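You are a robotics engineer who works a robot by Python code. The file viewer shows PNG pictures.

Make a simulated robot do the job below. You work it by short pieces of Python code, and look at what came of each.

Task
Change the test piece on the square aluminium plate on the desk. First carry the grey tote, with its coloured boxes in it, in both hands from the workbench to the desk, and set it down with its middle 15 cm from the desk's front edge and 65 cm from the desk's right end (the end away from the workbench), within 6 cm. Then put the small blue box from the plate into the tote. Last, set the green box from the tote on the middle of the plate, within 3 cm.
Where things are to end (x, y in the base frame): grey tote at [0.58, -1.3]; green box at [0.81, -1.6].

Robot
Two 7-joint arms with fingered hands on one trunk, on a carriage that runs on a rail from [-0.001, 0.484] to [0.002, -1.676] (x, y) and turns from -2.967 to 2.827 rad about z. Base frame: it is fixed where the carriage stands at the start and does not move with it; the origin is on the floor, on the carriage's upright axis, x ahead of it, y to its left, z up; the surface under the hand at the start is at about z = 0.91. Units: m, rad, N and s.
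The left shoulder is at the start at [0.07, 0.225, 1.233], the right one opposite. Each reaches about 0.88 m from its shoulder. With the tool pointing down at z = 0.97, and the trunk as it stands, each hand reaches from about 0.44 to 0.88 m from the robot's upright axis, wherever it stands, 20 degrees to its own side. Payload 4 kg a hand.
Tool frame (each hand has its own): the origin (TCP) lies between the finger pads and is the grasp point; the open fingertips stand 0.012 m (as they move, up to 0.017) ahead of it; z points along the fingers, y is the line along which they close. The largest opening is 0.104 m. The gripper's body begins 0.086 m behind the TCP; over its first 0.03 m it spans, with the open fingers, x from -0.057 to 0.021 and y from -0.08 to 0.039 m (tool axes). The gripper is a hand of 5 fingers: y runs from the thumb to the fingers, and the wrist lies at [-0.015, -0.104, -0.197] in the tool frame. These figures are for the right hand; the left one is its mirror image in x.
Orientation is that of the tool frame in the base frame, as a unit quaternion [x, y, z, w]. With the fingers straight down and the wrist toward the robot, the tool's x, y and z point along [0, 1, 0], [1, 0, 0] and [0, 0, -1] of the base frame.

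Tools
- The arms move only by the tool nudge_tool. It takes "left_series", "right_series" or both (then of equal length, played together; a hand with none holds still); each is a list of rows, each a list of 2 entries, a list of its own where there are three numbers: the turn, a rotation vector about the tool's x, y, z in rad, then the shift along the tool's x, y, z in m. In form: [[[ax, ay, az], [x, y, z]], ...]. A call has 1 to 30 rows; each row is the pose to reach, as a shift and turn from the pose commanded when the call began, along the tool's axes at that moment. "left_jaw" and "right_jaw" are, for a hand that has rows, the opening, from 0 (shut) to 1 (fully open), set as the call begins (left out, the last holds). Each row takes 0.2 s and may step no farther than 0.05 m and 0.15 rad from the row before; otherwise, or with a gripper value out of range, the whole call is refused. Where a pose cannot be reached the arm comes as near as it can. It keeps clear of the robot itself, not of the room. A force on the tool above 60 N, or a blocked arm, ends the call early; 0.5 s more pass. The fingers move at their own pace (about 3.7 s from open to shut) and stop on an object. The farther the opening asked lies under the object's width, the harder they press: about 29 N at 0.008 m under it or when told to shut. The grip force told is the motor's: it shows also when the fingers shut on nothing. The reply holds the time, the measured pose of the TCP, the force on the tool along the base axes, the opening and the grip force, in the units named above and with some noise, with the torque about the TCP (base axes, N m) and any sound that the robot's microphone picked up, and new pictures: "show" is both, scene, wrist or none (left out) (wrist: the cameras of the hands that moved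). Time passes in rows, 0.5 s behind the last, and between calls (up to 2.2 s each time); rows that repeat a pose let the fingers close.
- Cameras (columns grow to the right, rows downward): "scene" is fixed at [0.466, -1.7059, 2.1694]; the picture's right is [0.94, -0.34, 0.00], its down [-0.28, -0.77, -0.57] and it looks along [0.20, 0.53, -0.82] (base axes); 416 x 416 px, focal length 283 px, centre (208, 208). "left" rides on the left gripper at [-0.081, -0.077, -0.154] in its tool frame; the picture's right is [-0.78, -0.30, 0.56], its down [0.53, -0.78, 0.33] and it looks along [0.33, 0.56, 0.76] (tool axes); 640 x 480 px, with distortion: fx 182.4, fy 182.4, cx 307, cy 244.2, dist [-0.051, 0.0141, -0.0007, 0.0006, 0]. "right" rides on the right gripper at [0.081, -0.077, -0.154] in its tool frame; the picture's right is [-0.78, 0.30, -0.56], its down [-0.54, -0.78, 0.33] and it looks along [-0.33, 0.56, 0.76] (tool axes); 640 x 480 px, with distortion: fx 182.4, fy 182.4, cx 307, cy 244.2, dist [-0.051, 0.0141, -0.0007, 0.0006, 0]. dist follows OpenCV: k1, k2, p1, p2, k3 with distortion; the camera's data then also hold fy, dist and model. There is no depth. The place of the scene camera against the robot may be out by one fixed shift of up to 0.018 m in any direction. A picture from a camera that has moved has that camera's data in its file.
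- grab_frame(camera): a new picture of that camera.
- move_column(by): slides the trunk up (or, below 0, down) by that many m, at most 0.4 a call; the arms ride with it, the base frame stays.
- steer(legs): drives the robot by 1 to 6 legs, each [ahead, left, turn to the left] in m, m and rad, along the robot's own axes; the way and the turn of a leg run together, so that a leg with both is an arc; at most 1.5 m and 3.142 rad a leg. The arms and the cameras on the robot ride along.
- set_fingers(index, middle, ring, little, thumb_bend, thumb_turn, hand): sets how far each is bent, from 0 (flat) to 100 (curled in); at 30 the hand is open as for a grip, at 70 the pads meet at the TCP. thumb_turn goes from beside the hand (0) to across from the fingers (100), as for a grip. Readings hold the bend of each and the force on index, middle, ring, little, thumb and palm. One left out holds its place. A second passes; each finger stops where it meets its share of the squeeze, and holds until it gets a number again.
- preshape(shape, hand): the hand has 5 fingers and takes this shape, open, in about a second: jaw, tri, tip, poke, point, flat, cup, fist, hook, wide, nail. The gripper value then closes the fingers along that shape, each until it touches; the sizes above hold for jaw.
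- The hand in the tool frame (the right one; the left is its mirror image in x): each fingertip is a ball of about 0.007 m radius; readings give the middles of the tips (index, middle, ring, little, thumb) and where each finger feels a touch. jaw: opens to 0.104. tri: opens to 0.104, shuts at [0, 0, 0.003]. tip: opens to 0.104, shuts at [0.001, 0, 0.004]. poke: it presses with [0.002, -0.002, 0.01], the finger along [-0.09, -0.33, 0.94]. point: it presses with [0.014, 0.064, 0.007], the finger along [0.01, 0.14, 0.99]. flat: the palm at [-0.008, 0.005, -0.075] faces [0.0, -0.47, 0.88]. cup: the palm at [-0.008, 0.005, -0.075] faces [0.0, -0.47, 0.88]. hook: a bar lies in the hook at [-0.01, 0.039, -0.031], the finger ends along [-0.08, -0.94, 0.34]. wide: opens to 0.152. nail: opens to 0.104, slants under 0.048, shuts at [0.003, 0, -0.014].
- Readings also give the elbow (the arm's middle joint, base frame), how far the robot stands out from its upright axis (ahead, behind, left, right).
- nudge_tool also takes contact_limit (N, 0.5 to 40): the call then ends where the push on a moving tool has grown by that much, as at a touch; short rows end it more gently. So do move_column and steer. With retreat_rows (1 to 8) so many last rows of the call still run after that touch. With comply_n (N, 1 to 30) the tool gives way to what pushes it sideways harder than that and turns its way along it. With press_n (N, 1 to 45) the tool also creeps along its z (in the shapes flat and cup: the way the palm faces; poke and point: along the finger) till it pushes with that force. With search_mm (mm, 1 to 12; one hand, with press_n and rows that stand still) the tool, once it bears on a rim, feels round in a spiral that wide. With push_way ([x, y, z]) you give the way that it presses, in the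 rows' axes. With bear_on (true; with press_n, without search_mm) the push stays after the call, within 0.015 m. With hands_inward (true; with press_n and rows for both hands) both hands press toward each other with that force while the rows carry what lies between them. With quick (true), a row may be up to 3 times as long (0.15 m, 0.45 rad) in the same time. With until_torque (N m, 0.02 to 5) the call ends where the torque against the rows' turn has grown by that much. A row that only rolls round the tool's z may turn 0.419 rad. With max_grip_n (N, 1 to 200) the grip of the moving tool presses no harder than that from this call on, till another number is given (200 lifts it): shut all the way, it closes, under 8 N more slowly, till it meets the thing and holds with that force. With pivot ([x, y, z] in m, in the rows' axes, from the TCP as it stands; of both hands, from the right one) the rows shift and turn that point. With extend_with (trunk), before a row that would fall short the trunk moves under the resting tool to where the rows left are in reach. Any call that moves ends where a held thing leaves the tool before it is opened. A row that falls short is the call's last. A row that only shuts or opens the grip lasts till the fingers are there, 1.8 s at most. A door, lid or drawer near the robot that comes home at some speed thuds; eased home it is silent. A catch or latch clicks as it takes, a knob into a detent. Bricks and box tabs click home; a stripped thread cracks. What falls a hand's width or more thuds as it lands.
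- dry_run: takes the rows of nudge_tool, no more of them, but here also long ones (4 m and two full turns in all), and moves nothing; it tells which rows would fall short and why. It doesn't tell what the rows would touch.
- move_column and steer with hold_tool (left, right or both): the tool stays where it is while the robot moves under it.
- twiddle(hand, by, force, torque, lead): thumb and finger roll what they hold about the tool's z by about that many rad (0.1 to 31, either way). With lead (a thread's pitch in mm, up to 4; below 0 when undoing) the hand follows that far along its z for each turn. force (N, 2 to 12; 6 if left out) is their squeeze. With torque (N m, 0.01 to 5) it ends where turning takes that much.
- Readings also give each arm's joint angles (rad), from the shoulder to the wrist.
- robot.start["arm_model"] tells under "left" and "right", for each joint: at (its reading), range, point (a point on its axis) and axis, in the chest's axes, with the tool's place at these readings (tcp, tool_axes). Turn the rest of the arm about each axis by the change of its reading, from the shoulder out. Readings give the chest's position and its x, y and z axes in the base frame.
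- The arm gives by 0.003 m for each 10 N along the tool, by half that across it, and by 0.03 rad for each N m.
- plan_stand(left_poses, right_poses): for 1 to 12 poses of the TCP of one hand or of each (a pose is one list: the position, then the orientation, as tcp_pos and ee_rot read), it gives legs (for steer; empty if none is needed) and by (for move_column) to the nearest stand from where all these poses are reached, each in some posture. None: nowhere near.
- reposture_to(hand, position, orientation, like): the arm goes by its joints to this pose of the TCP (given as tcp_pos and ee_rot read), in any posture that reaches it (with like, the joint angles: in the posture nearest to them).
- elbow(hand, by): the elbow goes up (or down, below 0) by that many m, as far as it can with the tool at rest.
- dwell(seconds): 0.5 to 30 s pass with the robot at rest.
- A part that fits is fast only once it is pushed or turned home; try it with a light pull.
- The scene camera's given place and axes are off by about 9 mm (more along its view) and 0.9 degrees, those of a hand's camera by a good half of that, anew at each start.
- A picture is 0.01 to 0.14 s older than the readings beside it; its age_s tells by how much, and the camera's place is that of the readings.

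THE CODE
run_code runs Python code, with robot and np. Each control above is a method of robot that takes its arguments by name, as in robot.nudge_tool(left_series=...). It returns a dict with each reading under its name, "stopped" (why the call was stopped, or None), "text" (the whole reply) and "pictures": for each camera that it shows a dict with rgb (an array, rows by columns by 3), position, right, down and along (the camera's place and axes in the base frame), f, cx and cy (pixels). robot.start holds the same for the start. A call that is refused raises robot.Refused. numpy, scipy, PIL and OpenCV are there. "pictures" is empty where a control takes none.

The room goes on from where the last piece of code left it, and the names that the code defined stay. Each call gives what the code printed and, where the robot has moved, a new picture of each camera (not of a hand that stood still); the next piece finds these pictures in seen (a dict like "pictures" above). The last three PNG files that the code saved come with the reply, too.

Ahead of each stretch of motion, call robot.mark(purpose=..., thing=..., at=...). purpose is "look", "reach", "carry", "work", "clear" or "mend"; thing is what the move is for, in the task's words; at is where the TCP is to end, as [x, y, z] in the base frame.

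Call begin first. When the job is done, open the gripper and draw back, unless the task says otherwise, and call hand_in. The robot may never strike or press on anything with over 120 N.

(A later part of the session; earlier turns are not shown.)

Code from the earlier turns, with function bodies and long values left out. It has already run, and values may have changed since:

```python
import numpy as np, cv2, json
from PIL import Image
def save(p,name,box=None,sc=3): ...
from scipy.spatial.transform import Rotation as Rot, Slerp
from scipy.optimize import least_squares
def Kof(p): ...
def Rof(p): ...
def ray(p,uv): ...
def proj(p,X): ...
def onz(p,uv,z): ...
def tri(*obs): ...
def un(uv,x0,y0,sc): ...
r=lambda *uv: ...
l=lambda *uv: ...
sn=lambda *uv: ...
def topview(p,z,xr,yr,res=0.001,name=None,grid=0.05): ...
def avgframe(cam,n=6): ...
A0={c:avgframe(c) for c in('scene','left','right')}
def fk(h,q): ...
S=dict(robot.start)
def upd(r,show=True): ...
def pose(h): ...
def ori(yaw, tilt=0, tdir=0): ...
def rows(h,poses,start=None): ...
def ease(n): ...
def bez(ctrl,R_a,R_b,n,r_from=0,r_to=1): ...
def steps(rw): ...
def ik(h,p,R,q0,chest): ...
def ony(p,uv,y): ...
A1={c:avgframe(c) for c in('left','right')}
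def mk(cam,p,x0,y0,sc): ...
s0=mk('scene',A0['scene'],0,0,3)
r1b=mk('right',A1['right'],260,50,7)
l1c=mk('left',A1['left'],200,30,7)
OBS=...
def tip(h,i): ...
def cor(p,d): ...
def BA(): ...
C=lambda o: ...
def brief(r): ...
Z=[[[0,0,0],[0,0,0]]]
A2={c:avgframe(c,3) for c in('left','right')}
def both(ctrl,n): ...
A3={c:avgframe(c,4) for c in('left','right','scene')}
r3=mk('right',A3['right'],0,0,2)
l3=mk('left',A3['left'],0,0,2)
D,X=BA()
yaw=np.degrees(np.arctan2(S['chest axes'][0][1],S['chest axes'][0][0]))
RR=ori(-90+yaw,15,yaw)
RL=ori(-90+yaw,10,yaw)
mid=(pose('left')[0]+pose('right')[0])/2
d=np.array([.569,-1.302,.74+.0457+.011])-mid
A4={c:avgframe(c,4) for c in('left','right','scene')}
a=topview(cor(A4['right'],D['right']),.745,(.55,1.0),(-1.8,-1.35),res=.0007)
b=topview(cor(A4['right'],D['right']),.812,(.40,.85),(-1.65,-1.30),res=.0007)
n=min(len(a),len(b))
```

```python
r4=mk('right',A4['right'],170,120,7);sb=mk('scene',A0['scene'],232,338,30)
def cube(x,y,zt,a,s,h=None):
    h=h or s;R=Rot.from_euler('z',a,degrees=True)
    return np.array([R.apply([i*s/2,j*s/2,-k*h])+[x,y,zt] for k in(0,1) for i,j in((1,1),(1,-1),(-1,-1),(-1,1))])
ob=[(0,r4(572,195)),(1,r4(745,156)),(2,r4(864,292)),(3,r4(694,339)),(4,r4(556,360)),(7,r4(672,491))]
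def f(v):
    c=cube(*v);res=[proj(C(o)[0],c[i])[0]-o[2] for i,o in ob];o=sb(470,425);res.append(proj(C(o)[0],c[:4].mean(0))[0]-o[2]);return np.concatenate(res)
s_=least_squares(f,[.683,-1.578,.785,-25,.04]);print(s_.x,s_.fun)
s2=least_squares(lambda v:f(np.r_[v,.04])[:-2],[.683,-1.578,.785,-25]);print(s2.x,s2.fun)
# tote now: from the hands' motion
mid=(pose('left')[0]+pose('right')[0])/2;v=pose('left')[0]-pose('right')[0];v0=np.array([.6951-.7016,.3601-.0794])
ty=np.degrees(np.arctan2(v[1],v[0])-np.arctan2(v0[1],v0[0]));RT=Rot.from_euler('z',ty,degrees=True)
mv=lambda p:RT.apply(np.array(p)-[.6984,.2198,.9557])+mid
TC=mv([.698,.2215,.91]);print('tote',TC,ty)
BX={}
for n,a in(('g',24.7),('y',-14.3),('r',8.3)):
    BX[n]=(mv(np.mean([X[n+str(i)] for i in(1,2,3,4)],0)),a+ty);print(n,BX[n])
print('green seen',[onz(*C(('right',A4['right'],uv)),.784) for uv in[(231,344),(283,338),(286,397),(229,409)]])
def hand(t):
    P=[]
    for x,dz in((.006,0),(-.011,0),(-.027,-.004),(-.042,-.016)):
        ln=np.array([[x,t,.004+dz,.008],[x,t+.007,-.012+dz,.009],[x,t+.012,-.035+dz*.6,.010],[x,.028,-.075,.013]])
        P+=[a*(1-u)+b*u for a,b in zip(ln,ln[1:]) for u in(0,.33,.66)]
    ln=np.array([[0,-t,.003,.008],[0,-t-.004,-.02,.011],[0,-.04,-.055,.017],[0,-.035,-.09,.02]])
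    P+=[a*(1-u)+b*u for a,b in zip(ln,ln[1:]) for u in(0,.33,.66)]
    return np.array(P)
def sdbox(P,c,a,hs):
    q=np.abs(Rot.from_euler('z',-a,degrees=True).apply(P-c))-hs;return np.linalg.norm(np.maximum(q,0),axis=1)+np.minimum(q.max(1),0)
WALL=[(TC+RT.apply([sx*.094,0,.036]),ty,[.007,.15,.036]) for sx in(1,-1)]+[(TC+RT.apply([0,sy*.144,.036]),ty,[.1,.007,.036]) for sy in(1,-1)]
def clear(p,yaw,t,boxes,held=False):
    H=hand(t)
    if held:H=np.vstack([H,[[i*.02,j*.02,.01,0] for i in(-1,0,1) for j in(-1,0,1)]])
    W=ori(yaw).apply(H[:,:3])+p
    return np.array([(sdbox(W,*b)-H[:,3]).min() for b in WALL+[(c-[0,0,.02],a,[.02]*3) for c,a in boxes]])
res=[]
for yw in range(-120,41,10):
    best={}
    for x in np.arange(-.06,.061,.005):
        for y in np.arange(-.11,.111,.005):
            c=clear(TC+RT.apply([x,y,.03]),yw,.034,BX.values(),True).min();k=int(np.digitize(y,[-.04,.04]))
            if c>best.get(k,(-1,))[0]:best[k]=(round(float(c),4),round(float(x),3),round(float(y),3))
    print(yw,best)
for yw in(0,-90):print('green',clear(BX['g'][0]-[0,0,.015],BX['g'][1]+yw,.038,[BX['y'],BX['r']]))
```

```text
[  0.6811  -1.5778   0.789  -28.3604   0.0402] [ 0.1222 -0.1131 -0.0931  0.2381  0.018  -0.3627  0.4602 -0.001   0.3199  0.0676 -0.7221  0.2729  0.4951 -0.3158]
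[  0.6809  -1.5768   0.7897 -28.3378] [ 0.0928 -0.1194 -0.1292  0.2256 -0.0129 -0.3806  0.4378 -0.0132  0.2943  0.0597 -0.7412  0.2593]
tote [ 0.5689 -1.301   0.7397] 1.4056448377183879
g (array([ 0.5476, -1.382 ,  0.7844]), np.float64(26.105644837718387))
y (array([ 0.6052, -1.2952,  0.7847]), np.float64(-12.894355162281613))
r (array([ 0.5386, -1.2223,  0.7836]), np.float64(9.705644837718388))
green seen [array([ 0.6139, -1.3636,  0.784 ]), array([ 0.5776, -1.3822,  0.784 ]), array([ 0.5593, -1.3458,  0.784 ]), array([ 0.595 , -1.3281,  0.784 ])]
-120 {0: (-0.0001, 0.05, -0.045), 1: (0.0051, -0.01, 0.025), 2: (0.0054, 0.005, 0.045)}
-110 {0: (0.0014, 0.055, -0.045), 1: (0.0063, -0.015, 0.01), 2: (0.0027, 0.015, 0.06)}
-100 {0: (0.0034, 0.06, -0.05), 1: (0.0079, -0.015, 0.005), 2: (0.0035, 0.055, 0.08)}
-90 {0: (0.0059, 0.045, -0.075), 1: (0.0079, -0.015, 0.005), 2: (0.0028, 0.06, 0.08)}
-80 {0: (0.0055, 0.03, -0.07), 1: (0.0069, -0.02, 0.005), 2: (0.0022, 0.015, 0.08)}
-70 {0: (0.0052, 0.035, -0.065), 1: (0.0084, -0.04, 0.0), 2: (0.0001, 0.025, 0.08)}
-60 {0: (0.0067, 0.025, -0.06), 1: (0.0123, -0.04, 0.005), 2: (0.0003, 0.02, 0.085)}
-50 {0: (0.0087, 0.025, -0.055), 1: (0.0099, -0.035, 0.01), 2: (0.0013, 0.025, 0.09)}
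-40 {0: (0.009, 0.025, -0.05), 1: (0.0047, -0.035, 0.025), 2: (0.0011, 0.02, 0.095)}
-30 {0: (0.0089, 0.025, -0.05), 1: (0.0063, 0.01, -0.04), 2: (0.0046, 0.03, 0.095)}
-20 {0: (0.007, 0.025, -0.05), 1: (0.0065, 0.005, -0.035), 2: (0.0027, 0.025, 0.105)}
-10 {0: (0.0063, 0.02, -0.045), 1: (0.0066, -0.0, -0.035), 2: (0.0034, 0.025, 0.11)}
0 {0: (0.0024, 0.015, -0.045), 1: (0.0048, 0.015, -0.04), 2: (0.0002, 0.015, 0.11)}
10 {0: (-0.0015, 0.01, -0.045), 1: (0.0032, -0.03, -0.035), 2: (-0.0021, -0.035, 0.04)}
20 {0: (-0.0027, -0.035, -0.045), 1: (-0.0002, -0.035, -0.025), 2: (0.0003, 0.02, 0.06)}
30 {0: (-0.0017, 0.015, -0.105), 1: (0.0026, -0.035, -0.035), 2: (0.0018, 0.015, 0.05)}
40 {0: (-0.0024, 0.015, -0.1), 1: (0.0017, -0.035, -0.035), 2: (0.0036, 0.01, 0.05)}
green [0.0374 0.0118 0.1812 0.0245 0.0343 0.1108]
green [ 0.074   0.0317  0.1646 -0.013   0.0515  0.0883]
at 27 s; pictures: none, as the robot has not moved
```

```python
def draw(p,cubes,box,sc):
    im=cv2.resize(np.ascontiguousarray(p['rgb'][box[1]:box[3],box[0]:box[2]]),None,fx=sc,fy=sc,interpolation=cv2.INTER_CUBIC)
    for c in cubes:
        uv=((proj(p,c)+.5-box[:2])*sc-.5).round().astype(int)
        for i,j in[(0,1),(1,2),(2,3),(3,0),(0,4),(1,5),(2,6),(3,7),(4,5),(5,6),(6,7),(7,4)]:cv2.line(im,tuple(map(int,uv[i])),tuple(map(int,uv[j])),(255,0,255),1)
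    return im
c0=[cube(*np.mean([X[n+str(i)] for i in(1,2,3,4)],0),a,.04) for n,a in(('g',24.7),('y',-14.3),('r',8.3))]
c4=[cube(*c,a,.04) for c,a in BX.values()]
Image.fromarray(np.hstack([draw(cor(A['right'],D['right']),c,(140,210,400,480),2) for A,c in((A1,c0),(A2,c0),(A4,c4))])).save('a.png')
Image.fromarray(np.hstack([draw(cor(A['left'],D['left']),c,(230,120,390,300),3) for A,c in((A1,c0),(A2,c0),(A4,c4))])).save('b.png')
Image.fromarray(draw(cor(A4['scene'],D['scene']),c4,(165,255,265,365),8)).save('c.png')
for A in(A1,A2,A4):print({k:v for k,v in A['right'].items() if k in('position','along','right')})
```

```text
{'position': array([0.7387, 0.1597, 1.2299]), 'right': array([-0.8928, -0.3009,  0.3353]), 'along': array([-0.1209, -0.557 , -0.8216])}
{'position': array([0.7415, 0.1551, 1.1257]), 'right': array([-0.8927, -0.3069,  0.33  ]), 'along': array([-0.1191, -0.5456, -0.8295])}
{'position': array([ 0.6128, -1.366 ,  0.9562]), 'right': array([-0.8868, -0.3237,  0.3297]), 'along': array([-0.1109, -0.5436, -0.832 ])}
at 27 s; pictures: a.png, b.png, c.png
```

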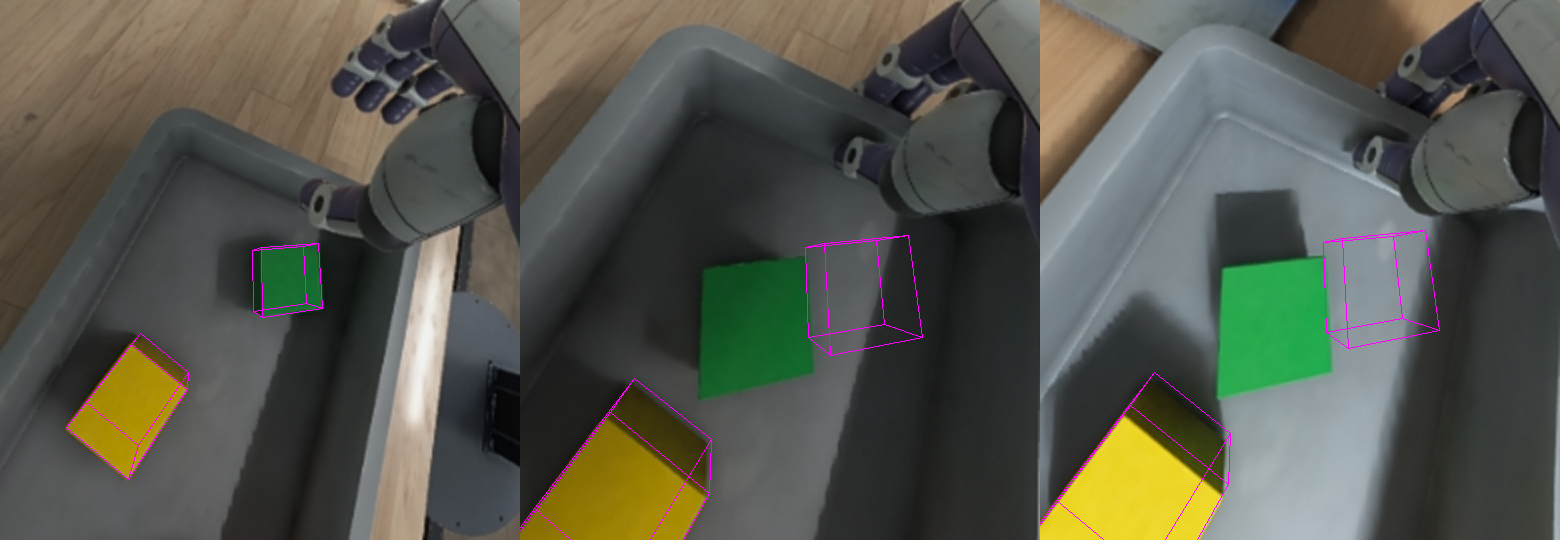

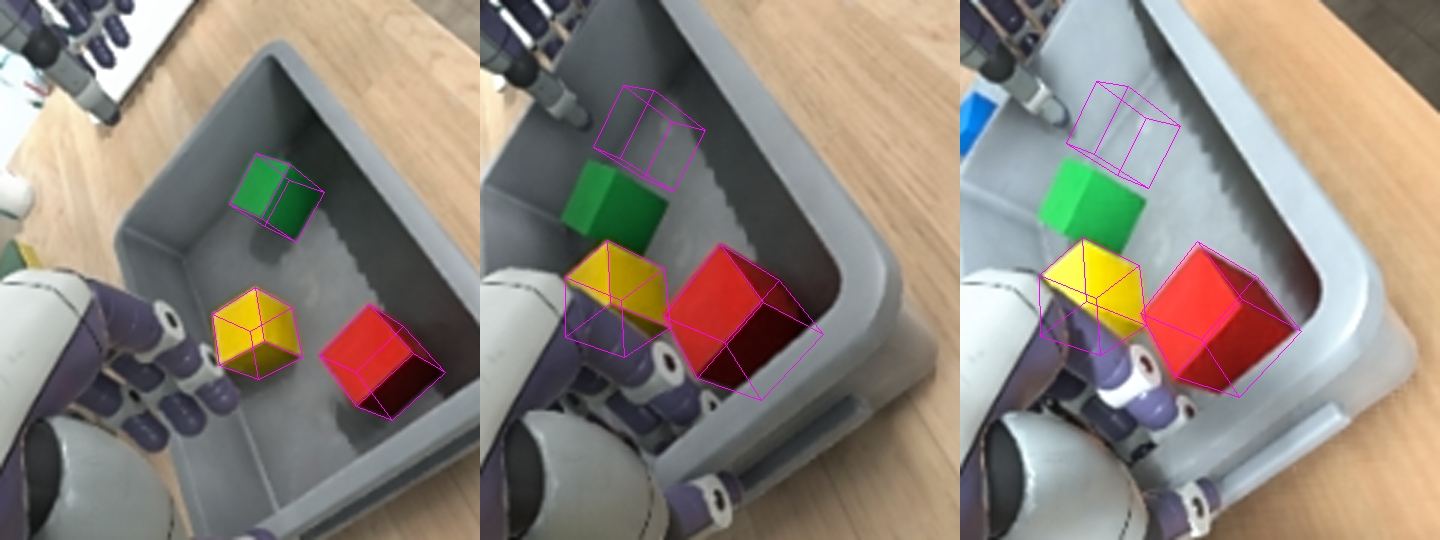

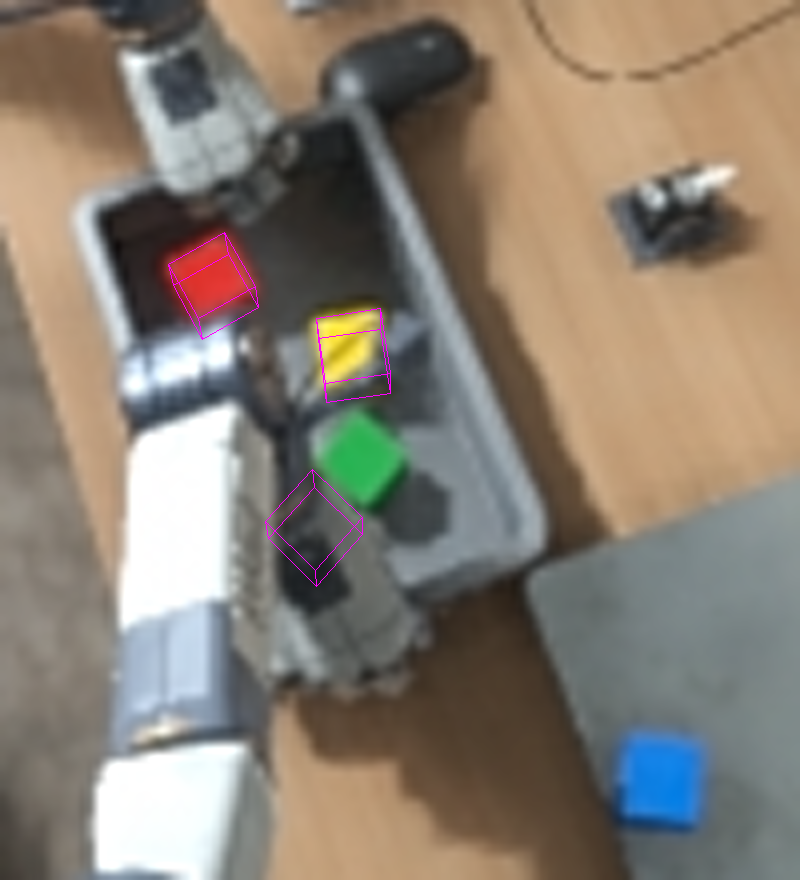

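```python
A4b=avgframe('right',30)
def face(p,c,n=200,inset=.06):
    u=np.linspace(inset,1-inset,n);U,V=np.meshgrid(u,u)
    W=c[0]+U[...,None]*(c[1]-c[0])+V[...,None]*(c[3]-c[0]);uv=proj(p,W.reshape(-1,3)).reshape(n,n,2).astype('f4')
    g=cv2.remap(p['rgb'].astype('f4').sum(2),uv[...,0],uv[...,1],cv2.INTER_CUBIC);g=cv2.GaussianBlur(g,(0,0),3)
    g=g/cv2.GaussianBlur(g,(0,0),30)-1;return g
def quad(p,uvs,z):return np.array([onz(p,uv,z) for uv in uvs])
pa=cor(A1['right'],D['right']);pb=cor(A4b,D['right']);pc=cor(A2['right'],D['right']);p0=cor(A0['right'],D['right'])
F=[face(p0,quad(p0,[un(u,0,100,4) for u in[(650,591),(732,601),(717,672),(629,665)]],.955),inset=.1),
face(pa,quad(pa,[un(u,140,220,5) for u in[(656,742),(651,570),(796,559),(807,721)]],.955),inset=.1),
face(pc,quad(pc,[(229,409),(231,344),(283,338),(286.5,396.5)],.955),inset=.1),
face(pb,quad(pb,[(229,409),(231,344),(283,338),(286,396)],.784),inset=.1)]
print(np.corrcoef([f.ravel() for f in F]),[f.std() for f in F])
for k in range(4):print(k,np.corrcoef(np.rot90(F[1],k).ravel(),F[3].ravel())[0,1],np.corrcoef(np.rot90(F[1].T,k).ravel(),F[3].ravel())[0,1])
Image.fromarray(cv2.resize(np.clip(np.hstack(F)*5000+128,0,255).astype('u1'),None,fx=1.7,fy=1.7)).save('a.png')
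save(A4b,'b.png',(140,260,360,480),5)
```

```text
[[1.     0.4478 0.2698 0.5349]
 [0.4478 1.     0.6885 0.8665]
 [0.2698 0.6885 1.     0.6484]
 [0.5349 0.8665 0.6484 1.    ]] [np.float32(0.011649243), np.float32(0.012690753), np.float32(0.019716075), np.float32(0.010559711)]
0 0.866523231372644 -0.17867837459265914
1 0.014281681731363226 0.19446449542871241
2 -0.041410540292013194 0.0018939958883392749
3 -0.03432756479373375 0.07190125194063615
at 27 s; pictures: a.png, b.png
```

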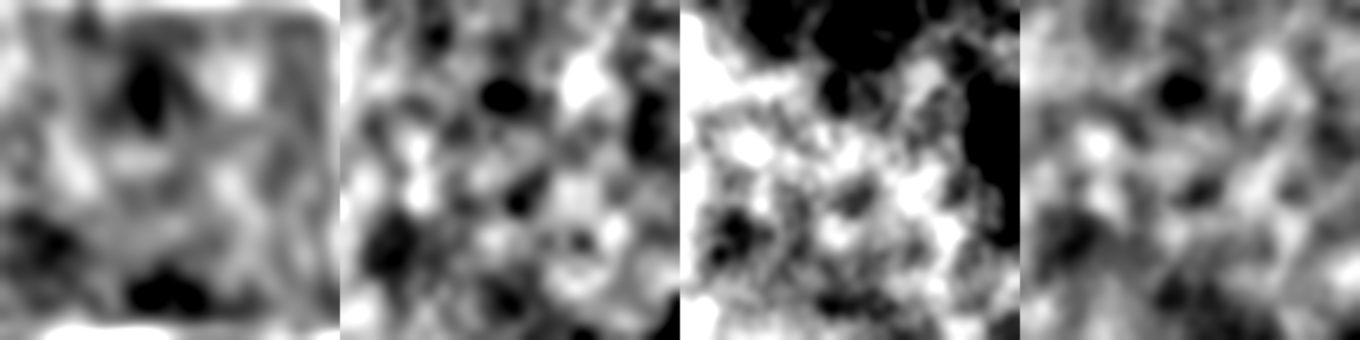

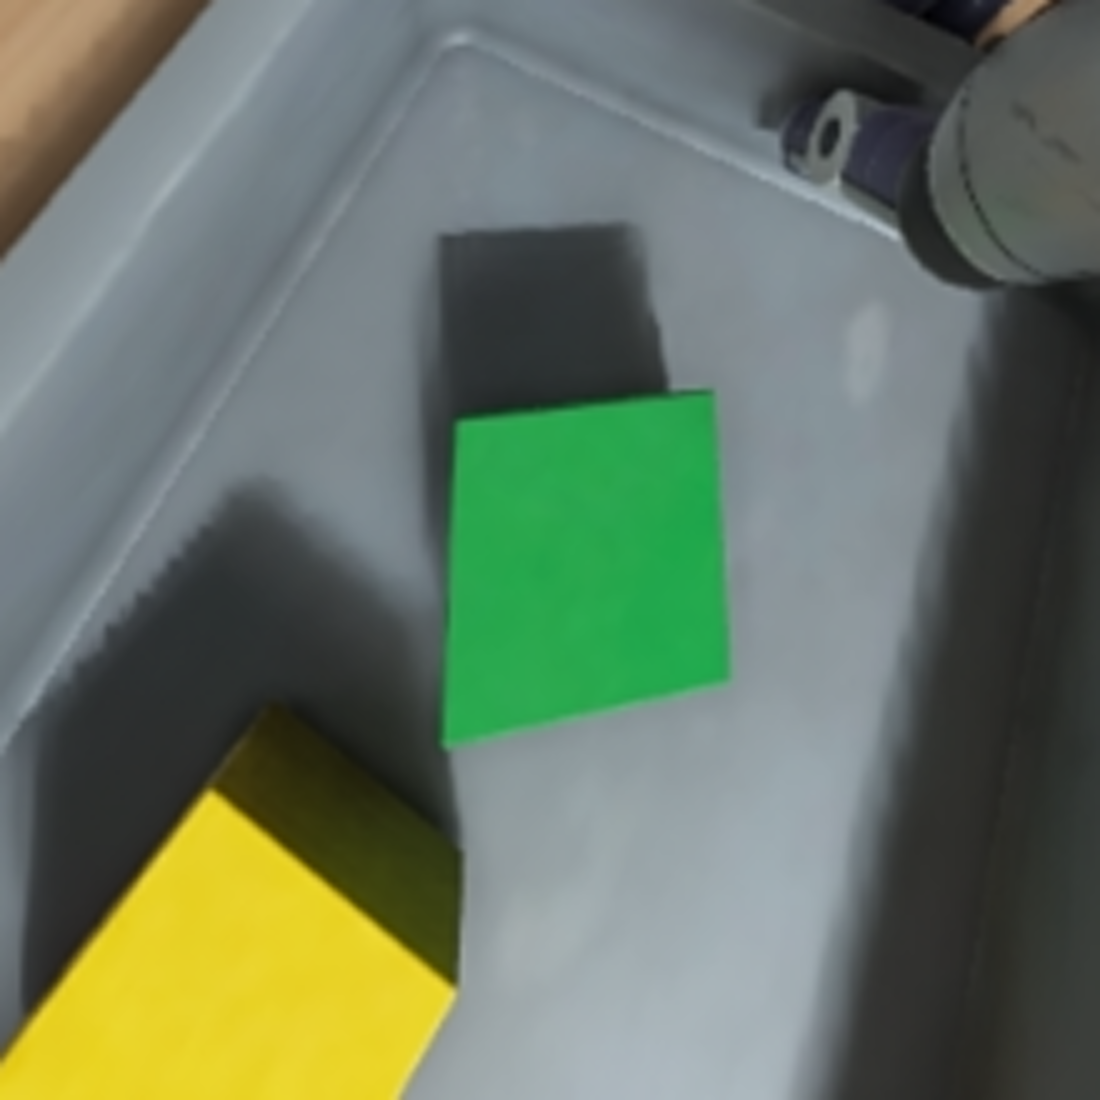

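```python
A4l=avgframe('left',30)
save(A4l,'b.png',(245,160,355,260),11)
def face2(p,c,n=160,inset=.1,sig=4):
    u=np.linspace(inset,1-inset,n);U,V=np.meshgrid(u,u)
    W=c[0]+U[...,None]*(c[1]-c[0])+V[...,None]*(c[3]-c[0]);uv=proj(p,W.reshape(-1,3)).reshape(n,n,2).astype('f4')
    g=cv2.remap(p['rgb'].astype('f4')@np.array([.3,.59,.11],'f4'),uv[...,0],uv[...,1],cv2.INTER_CUBIC);g=cv2.GaussianBlur(g,(0,0),sig)
    B=np.stack([np.ones_like(U),U*V]+[U**k for k in(1,2,3,4)]+[V**k for k in(1,2,3,4)],-1).reshape(n*n,-1)
    g=g-(B@np.linalg.lstsq(B,g.ravel(),rcond=None)[0]).reshape(n,n);return g/g.std()
ref=face2(pb,quad(pb,[un(u,140,260,5) for u in[(443,749),(456,421),(713,390),(732,679)]],.784))
def cmp(g):return np.array([np.corrcoef(np.rot90(h,k).ravel(),ref.ravel())[0,1] for h in(g,g.T) for k in range(4)]).round(2)
yt=quad(pa,[un(u,140,220,5) for u in[(165,1021),(329,810),(468,922),(321,1148)]],.955)
G=[ref,face2(pa,yt)]
y2,y3=quad(pb,[un(u,140,260,5) for u in[(211,788),(457,991)]],.784);dz=np.array([0,0,-.04])
G.append(face2(pb,np.array([y3,y2,y2+dz,y3+dz])))
pl1=cor(A1['left'],D['left']);rt=quad(pl1,[un(u,255,120,6) for u in[(562,812),(490,712),(592,608),(673,705)]],.954)
G.append(face2(pl1,rt))
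for g in G:print(cmp(g))
Image.fromarray(cv2.resize(np.clip(np.hstack(G)*50+128,0,255).astype('u1'),None,fx=2,fy=2)).save('a.png')
```

```text
[ 1.    0.12  0.09  0.12 -0.25 -0.03 -0.04  0.11]
[-0.01 -0.01  0.14 -0.24  0.09  0.17 -0.17  0.02]
[-0.01 -0.02  0.06 -0.13  0.03  0.17  0.1   0.17]
[ 0.44  0.11  0.28  0.11 -0.1   0.04  0.01  0.04]
at 27 s; pictures: b.png, a.png
```

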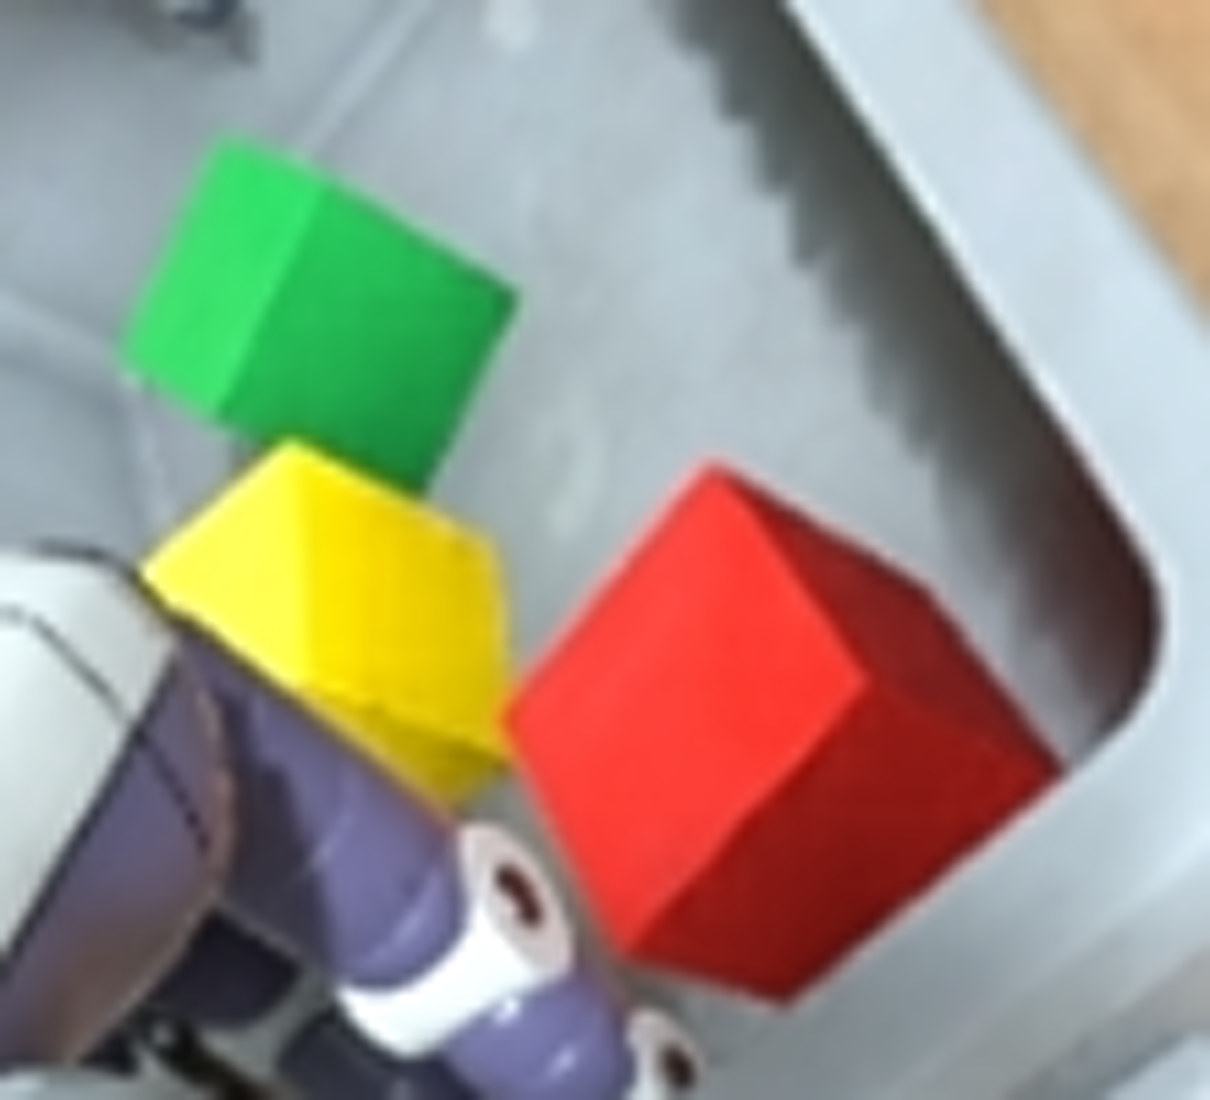

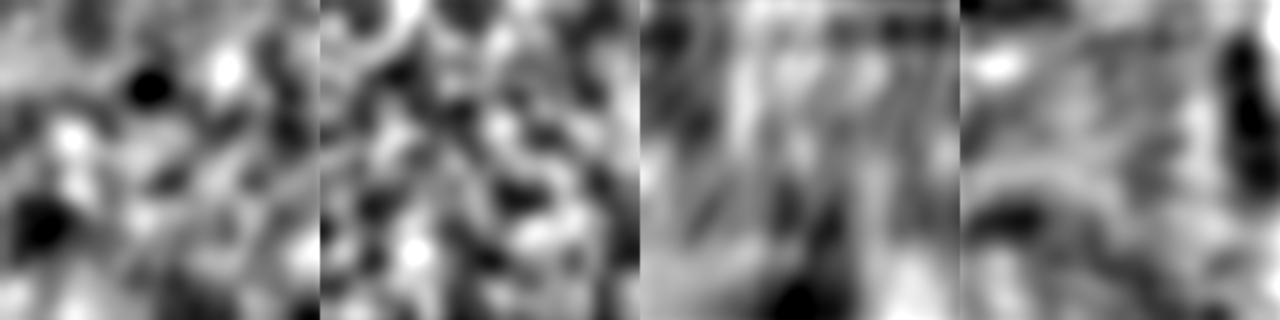

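```python
def fitcube(p,ob,x0):
    s=least_squares(lambda v:np.concatenate([proj(p,cube(*v,.04)[i])[0]-uv for i,uv in ob]+[[(v[2]-x0[2])*200]]),x0);print(s.x,np.abs(s.fun).max());return cube(*s.x,.04)
pl4=cor(A4l,D['left'])
cg4=fitcube(pl4,[(i,un(u,245,160,11)) for i,u in[(0,(115,357)),(1,(228,130)),(2,(327,178)),(3,(215,415)),(6,(522,293))]],[.586,-1.355,.784,27])
cg1=fitcube(pl1,[(i,un(u,255,120,6)) for i,u in[(0,(371,438)),(1,(308,410)),(2,(362,306)),(3,(428,323)),(7,(496,381)),(4,(438,481))]],[.675,.141,.955,25])
cg4=fitcube(pl4,[(i,un(u,245,160,11)) for i,u in[(1,(115,357)),(2,(228,130)),(3,(327,178)),(0,(215,415)),(7,(522,293))]],[.586,-1.355,.784,27])
ref=face2(pb,quad(pb,[un(u,140,260,5) for u in[(443,749),(456,421),(713,390),(732,679)]],.784),inset=.14,sig=7)
G=[ref,face2(pl4,cg4[[0,3,7,4]],inset=.14),face2(cor(A3['left'],D['left']),(cg4[[0,3,7,4]]-pl4['position'])@Rof(pl4)@Rof(cor(A3['left'],D['left'])).T+cor(A3['left'],D['left'])['position'],inset=.14),face2(pl1,cg1[[0,3,7,4]],inset=.14)]
for g in G:print(cmp(g))
print(np.corrcoef([g.ravel() for g in G]))
def raw(p,c,n=160,inset=.0):
    u=np.linspace(inset,1-inset,n);U,V=np.meshgrid(u,u)
    W=c[0]+U[...,None]*(c[1]-c[0])+V[...,None]*(c[3]-c[0]);uv=proj(p,W.reshape(-1,3)).reshape(n,n,2).astype('f4')
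    im=p['rgb'].astype('f4');m=((im[...,1]>im[...,0]*1.8)&(im[...,1]>im[...,2]*1.4)).astype('u1');m=cv2.erode(m,np.ones((3,3)))
    g=np.log(cv2.remap(im@np.array([.3,.59,.11],'f4'),uv[...,0],uv[...,1],cv2.INTER_CUBIC).clip(1));g=cv2.GaussianBlur(g,(0,0),2.5)
    M=(cv2.remap(m.astype('f4'),uv[...,0],uv[...,1],cv2.INTER_LINEAR)>.95)&(np.minimum(np.minimum(U,1-U),np.minimum(V,1-V))>.1)
    B=np.stack([U**i*V**j for i in range(5) for j in range(5-i)],-1)
    g=g-B@np.linalg.lstsq(B[M],g[M],rcond=None)[0];g[~M]=0;return g
ref=raw(pb,quad(pb,[un(u,140,260,5) for u in[(443,749),(456,421),(713,390),(732,679)]],.784))
G=[ref,raw(pl4,cg4[[0,3,7,4]]),raw(pl1,cg1[[0,3,7,4]])]
for g in G:print(cmp(g))
print(np.corrcoef([g.ravel() for g in G]))
Image.fromarray(cv2.resize(np.clip(np.hstack(G)*5000+128,0,255).astype('u1'),None,fx=2.5,fy=2.5)).save('a.png')
```

```text
[  0.5877  -1.3581   0.7829 -63.4622] 0.4294055232518872
[ 0.675   0.1399  0.9549 25.5306] 0.6136746338732451
[ 0.5877 -1.3581  0.7829 26.5378] 0.4294055871197884
[ 1.    0.19  0.07  0.19 -0.4  -0.07 -0.04  0.16]
[ 0.15  0.11 -0.08 -0.03 -0.21 -0.06 -0.02 -0.11]
[ 0.24  0.41 -0.    0.03 -0.31 -0.13 -0.07 -0.38]
[0.27 0.08 0.21 0.3  0.37 0.11 0.   0.28]
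[[ 1.      0.1532  0.2433  0.2749]
 [ 0.1532  1.      0.4669 -0.2729]
 [ 0.2433  0.4669  1.     -0.2471]
 [ 0.2749 -0.2729 -0.2471  1.    ]]
[ 1.   -0.03 -0.09 -0.03 -0.21  0.06  0.01  0.25]
[ 0.04  0.05 -0.17 -0.15 -0.3   0.08 -0.01 -0.11]
[ 0.04 -0.21 -0.04  0.08  0.18 -0.15 -0.2   0.07]
[[ 1.      0.0441  0.0429]
 [ 0.0441  1.     -0.245 ]
 [ 0.0429 -0.245   1.    ]]
at 27 s; pictures: a.png
```

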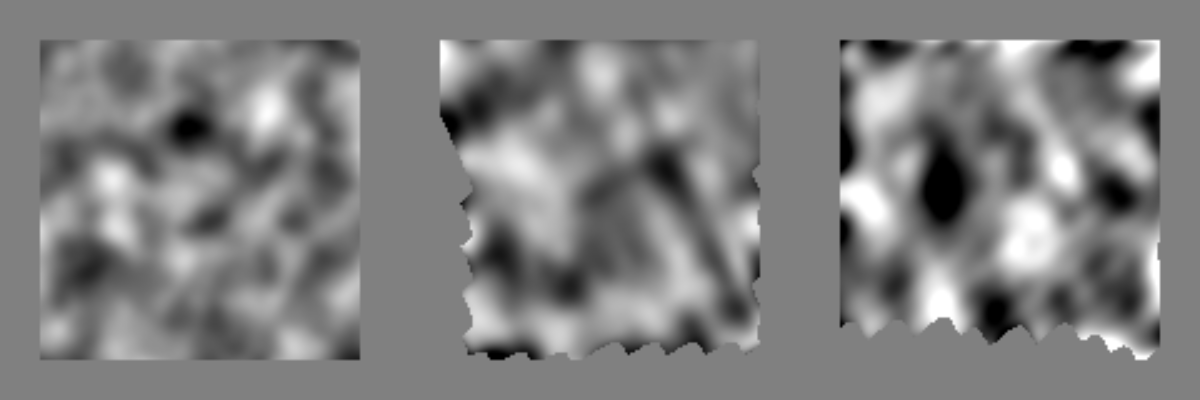

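```python
BLUE=np.array([.681,-1.5778,.789]);BY=-28.3
robot.mark(purpose='clear',thing='grey tote',at=[.52,-1.0,.98])
brief(robot.nudge_tool(right_series=Z,left_series=Z,right_jaw=.33,left_jaw=.28))
pr,_=pose('right');pl,_=pose('left')
RB=ori(BY);pre=BLUE+RB.apply([.002,0,0])+[0,0,.06]
a=bez([pr,pr+[0,0,.09],pr+[0,0,.12],pre+[0,0,.06],pre],RR,RB,15,.22,1)
b=bez([pl,pl+[0,.008,.09],pl+[0,.01,.17],[.52,-1.0,.98]],RL,RL,15)
m=dict(right_series=rows('right',a,(pr,RR)),left_series=rows('left',b,(pl,RL)));print([steps(v) for v in m.values()])
d=robot.dry_run(**m);print(d['text'].split('\n')[0])
if 'every row' in d['text'] and S['left_gripper_width']>.026 and S['right_gripper_width']>.03:
    robot.mark(purpose='reach',thing='small blue box',at=(BLUE-[0,0,.017]).tolist())
    brief(robot.nudge_tool(**m,right_jaw=1))
    upd(robot.preshape(shape='tri',hand='right'))
```

```text
t 28.8 stopped None
  left ('tcp_pos', [0.5627, -1.1634, 0.7839]) ('ee_rot', [0.996, 0.006, 0.087, -0.001]) ('wrist_force', [0.6, -0.3, -0.1]) ('moment', [0.03, 0.0, 0.0]) ('gripper_width', 0.0309) ('finger_force', 0.1) ('finger forces', [0.1, 0.0, 0.0, 0.0, 0.0, 0.0])
  right ('tcp_pos', [0.5759, -1.4424, 0.7868]) ('ee_rot', [0.991, 0.012, 0.132, -0.009]) ('wrist_force', [0.3, -0.3, -0.3]) ('moment', [0.0, -0.01, 0.0]) ('gripper_width', 0.0332) ('finger_force', 0.0) ('finger forces', [0.0, 0.1, 0.0, 0.0, 0.0, 0.0])
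  | left joints allow a turn about the tool's z of: [2.443, -2.269]
  | right joints allow a turn about the tool's z of: [3.665, -2.443]
  | trunk travel left (down, up): [-0.533, 0.407]
  | robot x, y, heading: [0.0069, -1.2955, 0.014]
  | chest position: [0.0018, -1.2944, 1.038]
[(np.float64(0.025037338551541895), 0.1329545257798248), (np.float64(0.02753835039323851), 0.0)]
every row is in reach
t 32.3 stopped None
  left ('tcp_pos', [0.521, -0.9997, 0.9813]) ('ee_rot', [0.996, 0.006, 0.087, 0.0]) ('wrist_force', [-0.1, -0.2, 0.1]) ('moment', [-0.02, 0.02, 0.04]) ('gripper_width', 0.0311) ('finger_force', 0.0) ('finger forces', [0.0, 0.0, 0.1, 0.0, 0.0, 0.0])
  right ('tcp_pos', [0.6845, -1.5756, 0.8466]) ('ee_rot', [0.855, 0.519, 0.006, -0.005]) ('wrist_force', [-0.1, 0.0, 1.2]) ('moment', [0.01, 0.02, 0.01]) ('gripper_width', 0.0983) ('finger_force', 0.0) ('finger forces', [0.0, 0.0, 0.2, 0.1, 0.0, 0.0])
  | left joints allow a turn about the tool's z of: [2.094, -4.014]
  | right joints allow a turn about the tool's z of: [1.745, -0.873]
  | trunk travel left (down, up): [-0.533, 0.407]
  | robot x, y, heading: [0.0069, -1.2955, 0.014]
  | chest position: [0.001, -1.2939, 1.039]
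t: 33.2
left_tcp_pos: [0.5209, -0.9999, 0.9812]
left_ee_rot: [0.996, 0.006, 0.087, 0.0]
left_wrist_force: [0.0, -0.3, -0.3]
left_moment: [0.0, -0.01, 0.04]
left_gripper_width: 0.0311
left_finger_force: 0.0
left_shape: jaw
left_bend: [59.0, 59.0, 59.0, 59.0, 57.0, 100.0]
left_finger forces: [0.1, 0.0, 0.0, 0.1, 0.0, 0.0]
left_fingertips: [[-0.0064, 0.0219, 0.0042], [0.011, 0.0208, 0.0042], [0.0285, 0.0223, 0.0005], [0.0432, 0.0231, -0.0119], [0.0003, -0.0228, 0.0021]]
left_joint angles: [1.197, 0.927, -0.564, 1.618, 1.819, -1.768, -0.922]
left_elbow: [0.2709, -0.7991, 0.9773]
right_tcp_pos: [0.6844, -1.5755, 0.8469]
right_ee_rot: [0.856, 0.518, 0.005, -0.004]
right_wrist_force: [-0.2, 0.0, 0.0]
right_moment: [0.02, -0.03, 0.05]
right_gripper_width: 0.1033
right_finger_force: 0.1
right_shape: tri
right_bend: [30.0, 30.0, 92.0, 93.0, 30.0, 97.0]
right_finger forces: [0.0, 0.0, 0.0, 0.1, 0.1, 0.0]
right_fingertips: [[0.0078, 0.0578, 0.003], [-0.0096, 0.0597, 0.0047], [-0.0245, -0.0071, -0.0507], [-0.0368, -0.0083, -0.0564], [0.0009, -0.0598, 0.0018]]
right_joint angles: [1.908, 0.726, -2.075, 1.504, -1.95, 1.122, -1.73]
right_elbow: [0.33, -1.7268, 1.1183]
trunk travel left (down, up): [-0.533, 0.407]
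robot x, y, heading: [0.0069, -1.2955, 0.014]
stands out: [0.745, 0.228, 1.999, 0.604]
chest position: [0.0009, -1.2939, 1.039]
chest axes: [[0.9999, 0.0125, 0.0], [-0.0125, 0.9999, 0.0], [0.0, 0.0, 1.0]]
at 33 s; pictures: scene, right, left
```

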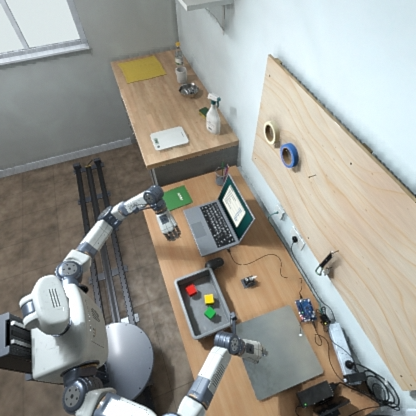

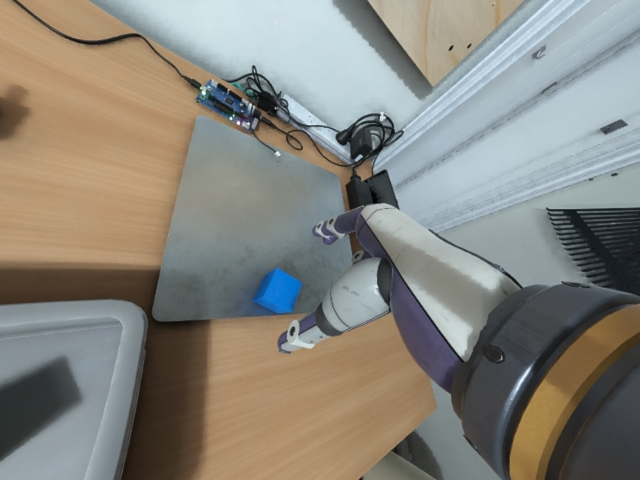

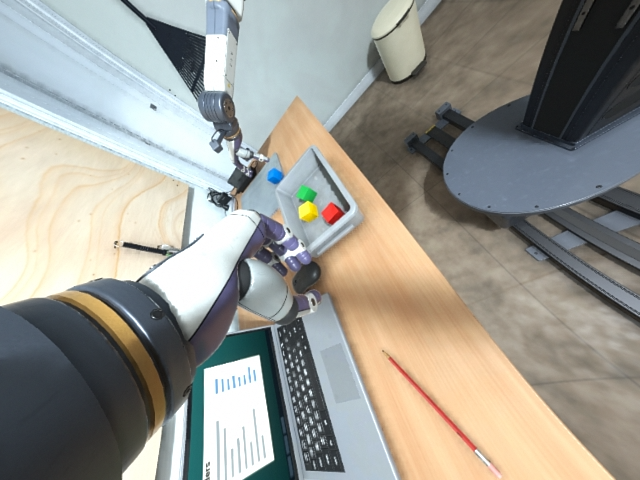

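```python
A5={c:avgframe(c,4) for c in('left','right','scene')}
BX['g']=(np.array([.5868,-1.356,.784]),27.)
cb=cube(*BLUE,BY,.04);c4=[cube(*c,a,.04) for c,a in BX.values()]
Image.fromarray(draw(cor(A5['right'],D['right']),[cb],(230,210,350,360),7)).save('a.png')
Image.fromarray(draw(cor(A5['scene'],D['scene']),c4,(165,255,265,365),8)).save('b.png')
topview(cor(A5['scene'],D['scene']),.812,(.4,.8),(-1.55,-1.05),res=.0007,name='c.png')
def hand(t):
    P=[]
    for x in(.007,-.010):
        ln=np.array([[x,t,.004,.008],[x,t+.007,-.012,.009],[x,t+.012,-.035,.010],[x,.028,-.075,.013]])
        P+=[a*(1-u)+b*u for a,b in zip(ln,ln[1:]) for u in(0,.33,.66)]
    P+=[[-.028,.025,-.028,.01],[-.028,0,-.03,.01],[-.044,.02,-.04,.01]]
    ln=np.array([[0,-t,.003,.008],[0,-t-.004,-.015,.012],[0,-.04,-.055,.017],[0,-.035,-.09,.02]])
    P+=[a*(1-u)+b*u for a,b in zip(ln,ln[1:]) for u in(0,.33,.66)]
    return np.array(P)
gp=BX['g'][0]-[0,0,.014]
for yw in(27,-63):print('green',yw,clear(gp,yw,.036,[BX['y'],BX['r']]))
for yw in range(-100,11,10):
    best={}
    for x in np.arange(-.06,.061,.005):
        for y in np.arange(-.11,.111,.005):
            p=TC+RT.apply([x,y,.03]);c=clear(p,yw,.034,BX.values(),True).min();k=int(np.digitize(y,[-.05,.04]))
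            if c>best.get(k,(0,))[0]:best[k]=(round(float(c),4),round(float(x),3),round(float(y),3),[round(float(clear(gp,g,.036,[(p+[0,0,.014],yw)])[-1]),3) for g in(27,-63)])
    print(yw,best)
pr,rr=pose('right')
seq=[(BLUE-[0,0,.014],RB),(BLUE+[0,0,.08],RB),(np.array([.54,-1.3,.87]),ori(-70)),(np.array([.54,-1.3,.77]),ori(-70)),(np.array([.54,-1.3,.85]),ori(-70)),(gp+[0,0,.08],ori(27)),(gp,ori(27)),(gp+[0,0,.1],ori(27)),(np.array([.81,-1.603,.83]),ori(0)),(np.array([.81,-1.603,.773]),ori(0))]
print(robot.dry_run(right_series=rows('right',seq))['text'])
q=np.array(S['right_joint angles'])
for p,R in seq:
    q,e=ik('right',p,R,q,np.array(S['chest position']));print(q,round(e,4))
```

```text
green 27 [0.0129 0.0518 0.1554 0.0405 0.0022 0.1007]
green -63 [0.0334 0.0625 0.14   0.0239 0.0041 0.0694]
-100 {0: (0.0034, 0.06, -0.075, [-0.004, -0.011]), 1: (0.0055, -0.02, 0.005, [0.044, -0.008]), 2: (0.0032, 0.045, 0.08, [0.077, 0.074])}
-90 {0: (0.0028, 0.06, -0.07, [-0.007, -0.009]), 1: (0.0039, -0.025, 0.005, [0.046, -0.006]), 2: (0.0024, 0.045, 0.08, [0.08, 0.071])}
-80 {0: (0.005, -0.03, -0.075, [-0.016, 0.006]), 1: (0.0037, -0.03, -0.045, [-0.003, 0.001]), 2: (0.0028, 0.06, 0.08, [0.079, 0.076])}
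-70 {0: (0.0074, -0.03, -0.07, [-0.018, 0.006]), 1: (0.0064, -0.035, -0.05, [-0.005, 0.007]), 2: (0.0044, 0.05, 0.08, [0.077, 0.071])}
-60 {0: (0.0117, -0.035, -0.07, [-0.015, 0.007]), 1: (0.0079, -0.04, 0.005, [0.046, 0.008]), 2: (0.007, 0.04, 0.08, [0.076, 0.067])}
-50 {0: (0.0089, -0.035, -0.075, [-0.015, 0.007]), 1: (0.0089, -0.035, 0.01, [0.046, 0.012]), 2: (0.0078, 0.035, 0.08, [0.076, 0.066])}
-40 {0: (0.0058, -0.035, -0.075, [-0.015, 0.007]), 1: (0.0048, -0.035, 0.005, [0.039, 0.01]), 2: (0.0057, 0.03, 0.09, [0.085, 0.075])}
-30 {1: (0.0029, -0.035, 0.025, [0.059, 0.02]), 2: (0.0036, 0.03, 0.095, [0.09, 0.082])}
-20 {1: (0.0001, -0.035, 0.015, [0.05, 0.012]), 2: (0.0023, 0.025, 0.105, [0.101, 0.093])}
-10 {1: (0.0001, -0.03, 0.035, [0.067, 0.022]), 2: (0.0034, 0.025, 0.11, [0.108, 0.099])}
0 {}
10 {1: (0.0004, -0.03, 0.035, [0.066, 0.026]), 2: (0.0025, 0.025, 0.05, [0.054, 0.035])}
every row is in reach
right fingertips at the last pose, as now bent (base frame): [[0.867, -1.595, 0.769], [0.868, -1.612, 0.768], [0.802, -1.628, 0.823], [0.8, -1.639, 0.828], [0.749, -1.603, 0.771]]
[ 1.7843  0.6817 -2.1126  1.473  -2.0557  1.0465 -1.6247] 0.0
[ 1.9347  0.7057 -2.053   1.4905 -1.9203  1.1713 -1.7599] 0.0001
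[ 1.9677 -0.0158 -1.9896  1.4368 -1.4662  1.7705 -0.6083] 0.0003
[ 1.8015 -0.0572 -2.0914  1.4162 -1.5687  1.6528 -0.5221] 0.0
[ 1.934  -0.0213 -2.0064  1.4403 -1.4884  1.7488 -0.5874] 0.0
[ 1.9602  0.555  -2.0518  1.8003 -1.8375  0.7838 -2.1943] 0.0005
[ 1.797   0.5358 -2.0865  1.7768 -2.0703  0.7208 -2.0627] 0.0001
[ 1.9605  0.5726 -1.9908  1.7969 -1.7988  0.8384 -2.241 ] 0.0001
[ 1.6167  0.4389 -1.7948  0.5998 -1.4965  0.8533 -2.9445] 0.0012
[ 1.5218  0.4145 -1.7936  0.55   -1.4945  0.7674 -2.963 ] 0.0001
at 33 s; pictures: scene, a.png, b.png, c.png
```

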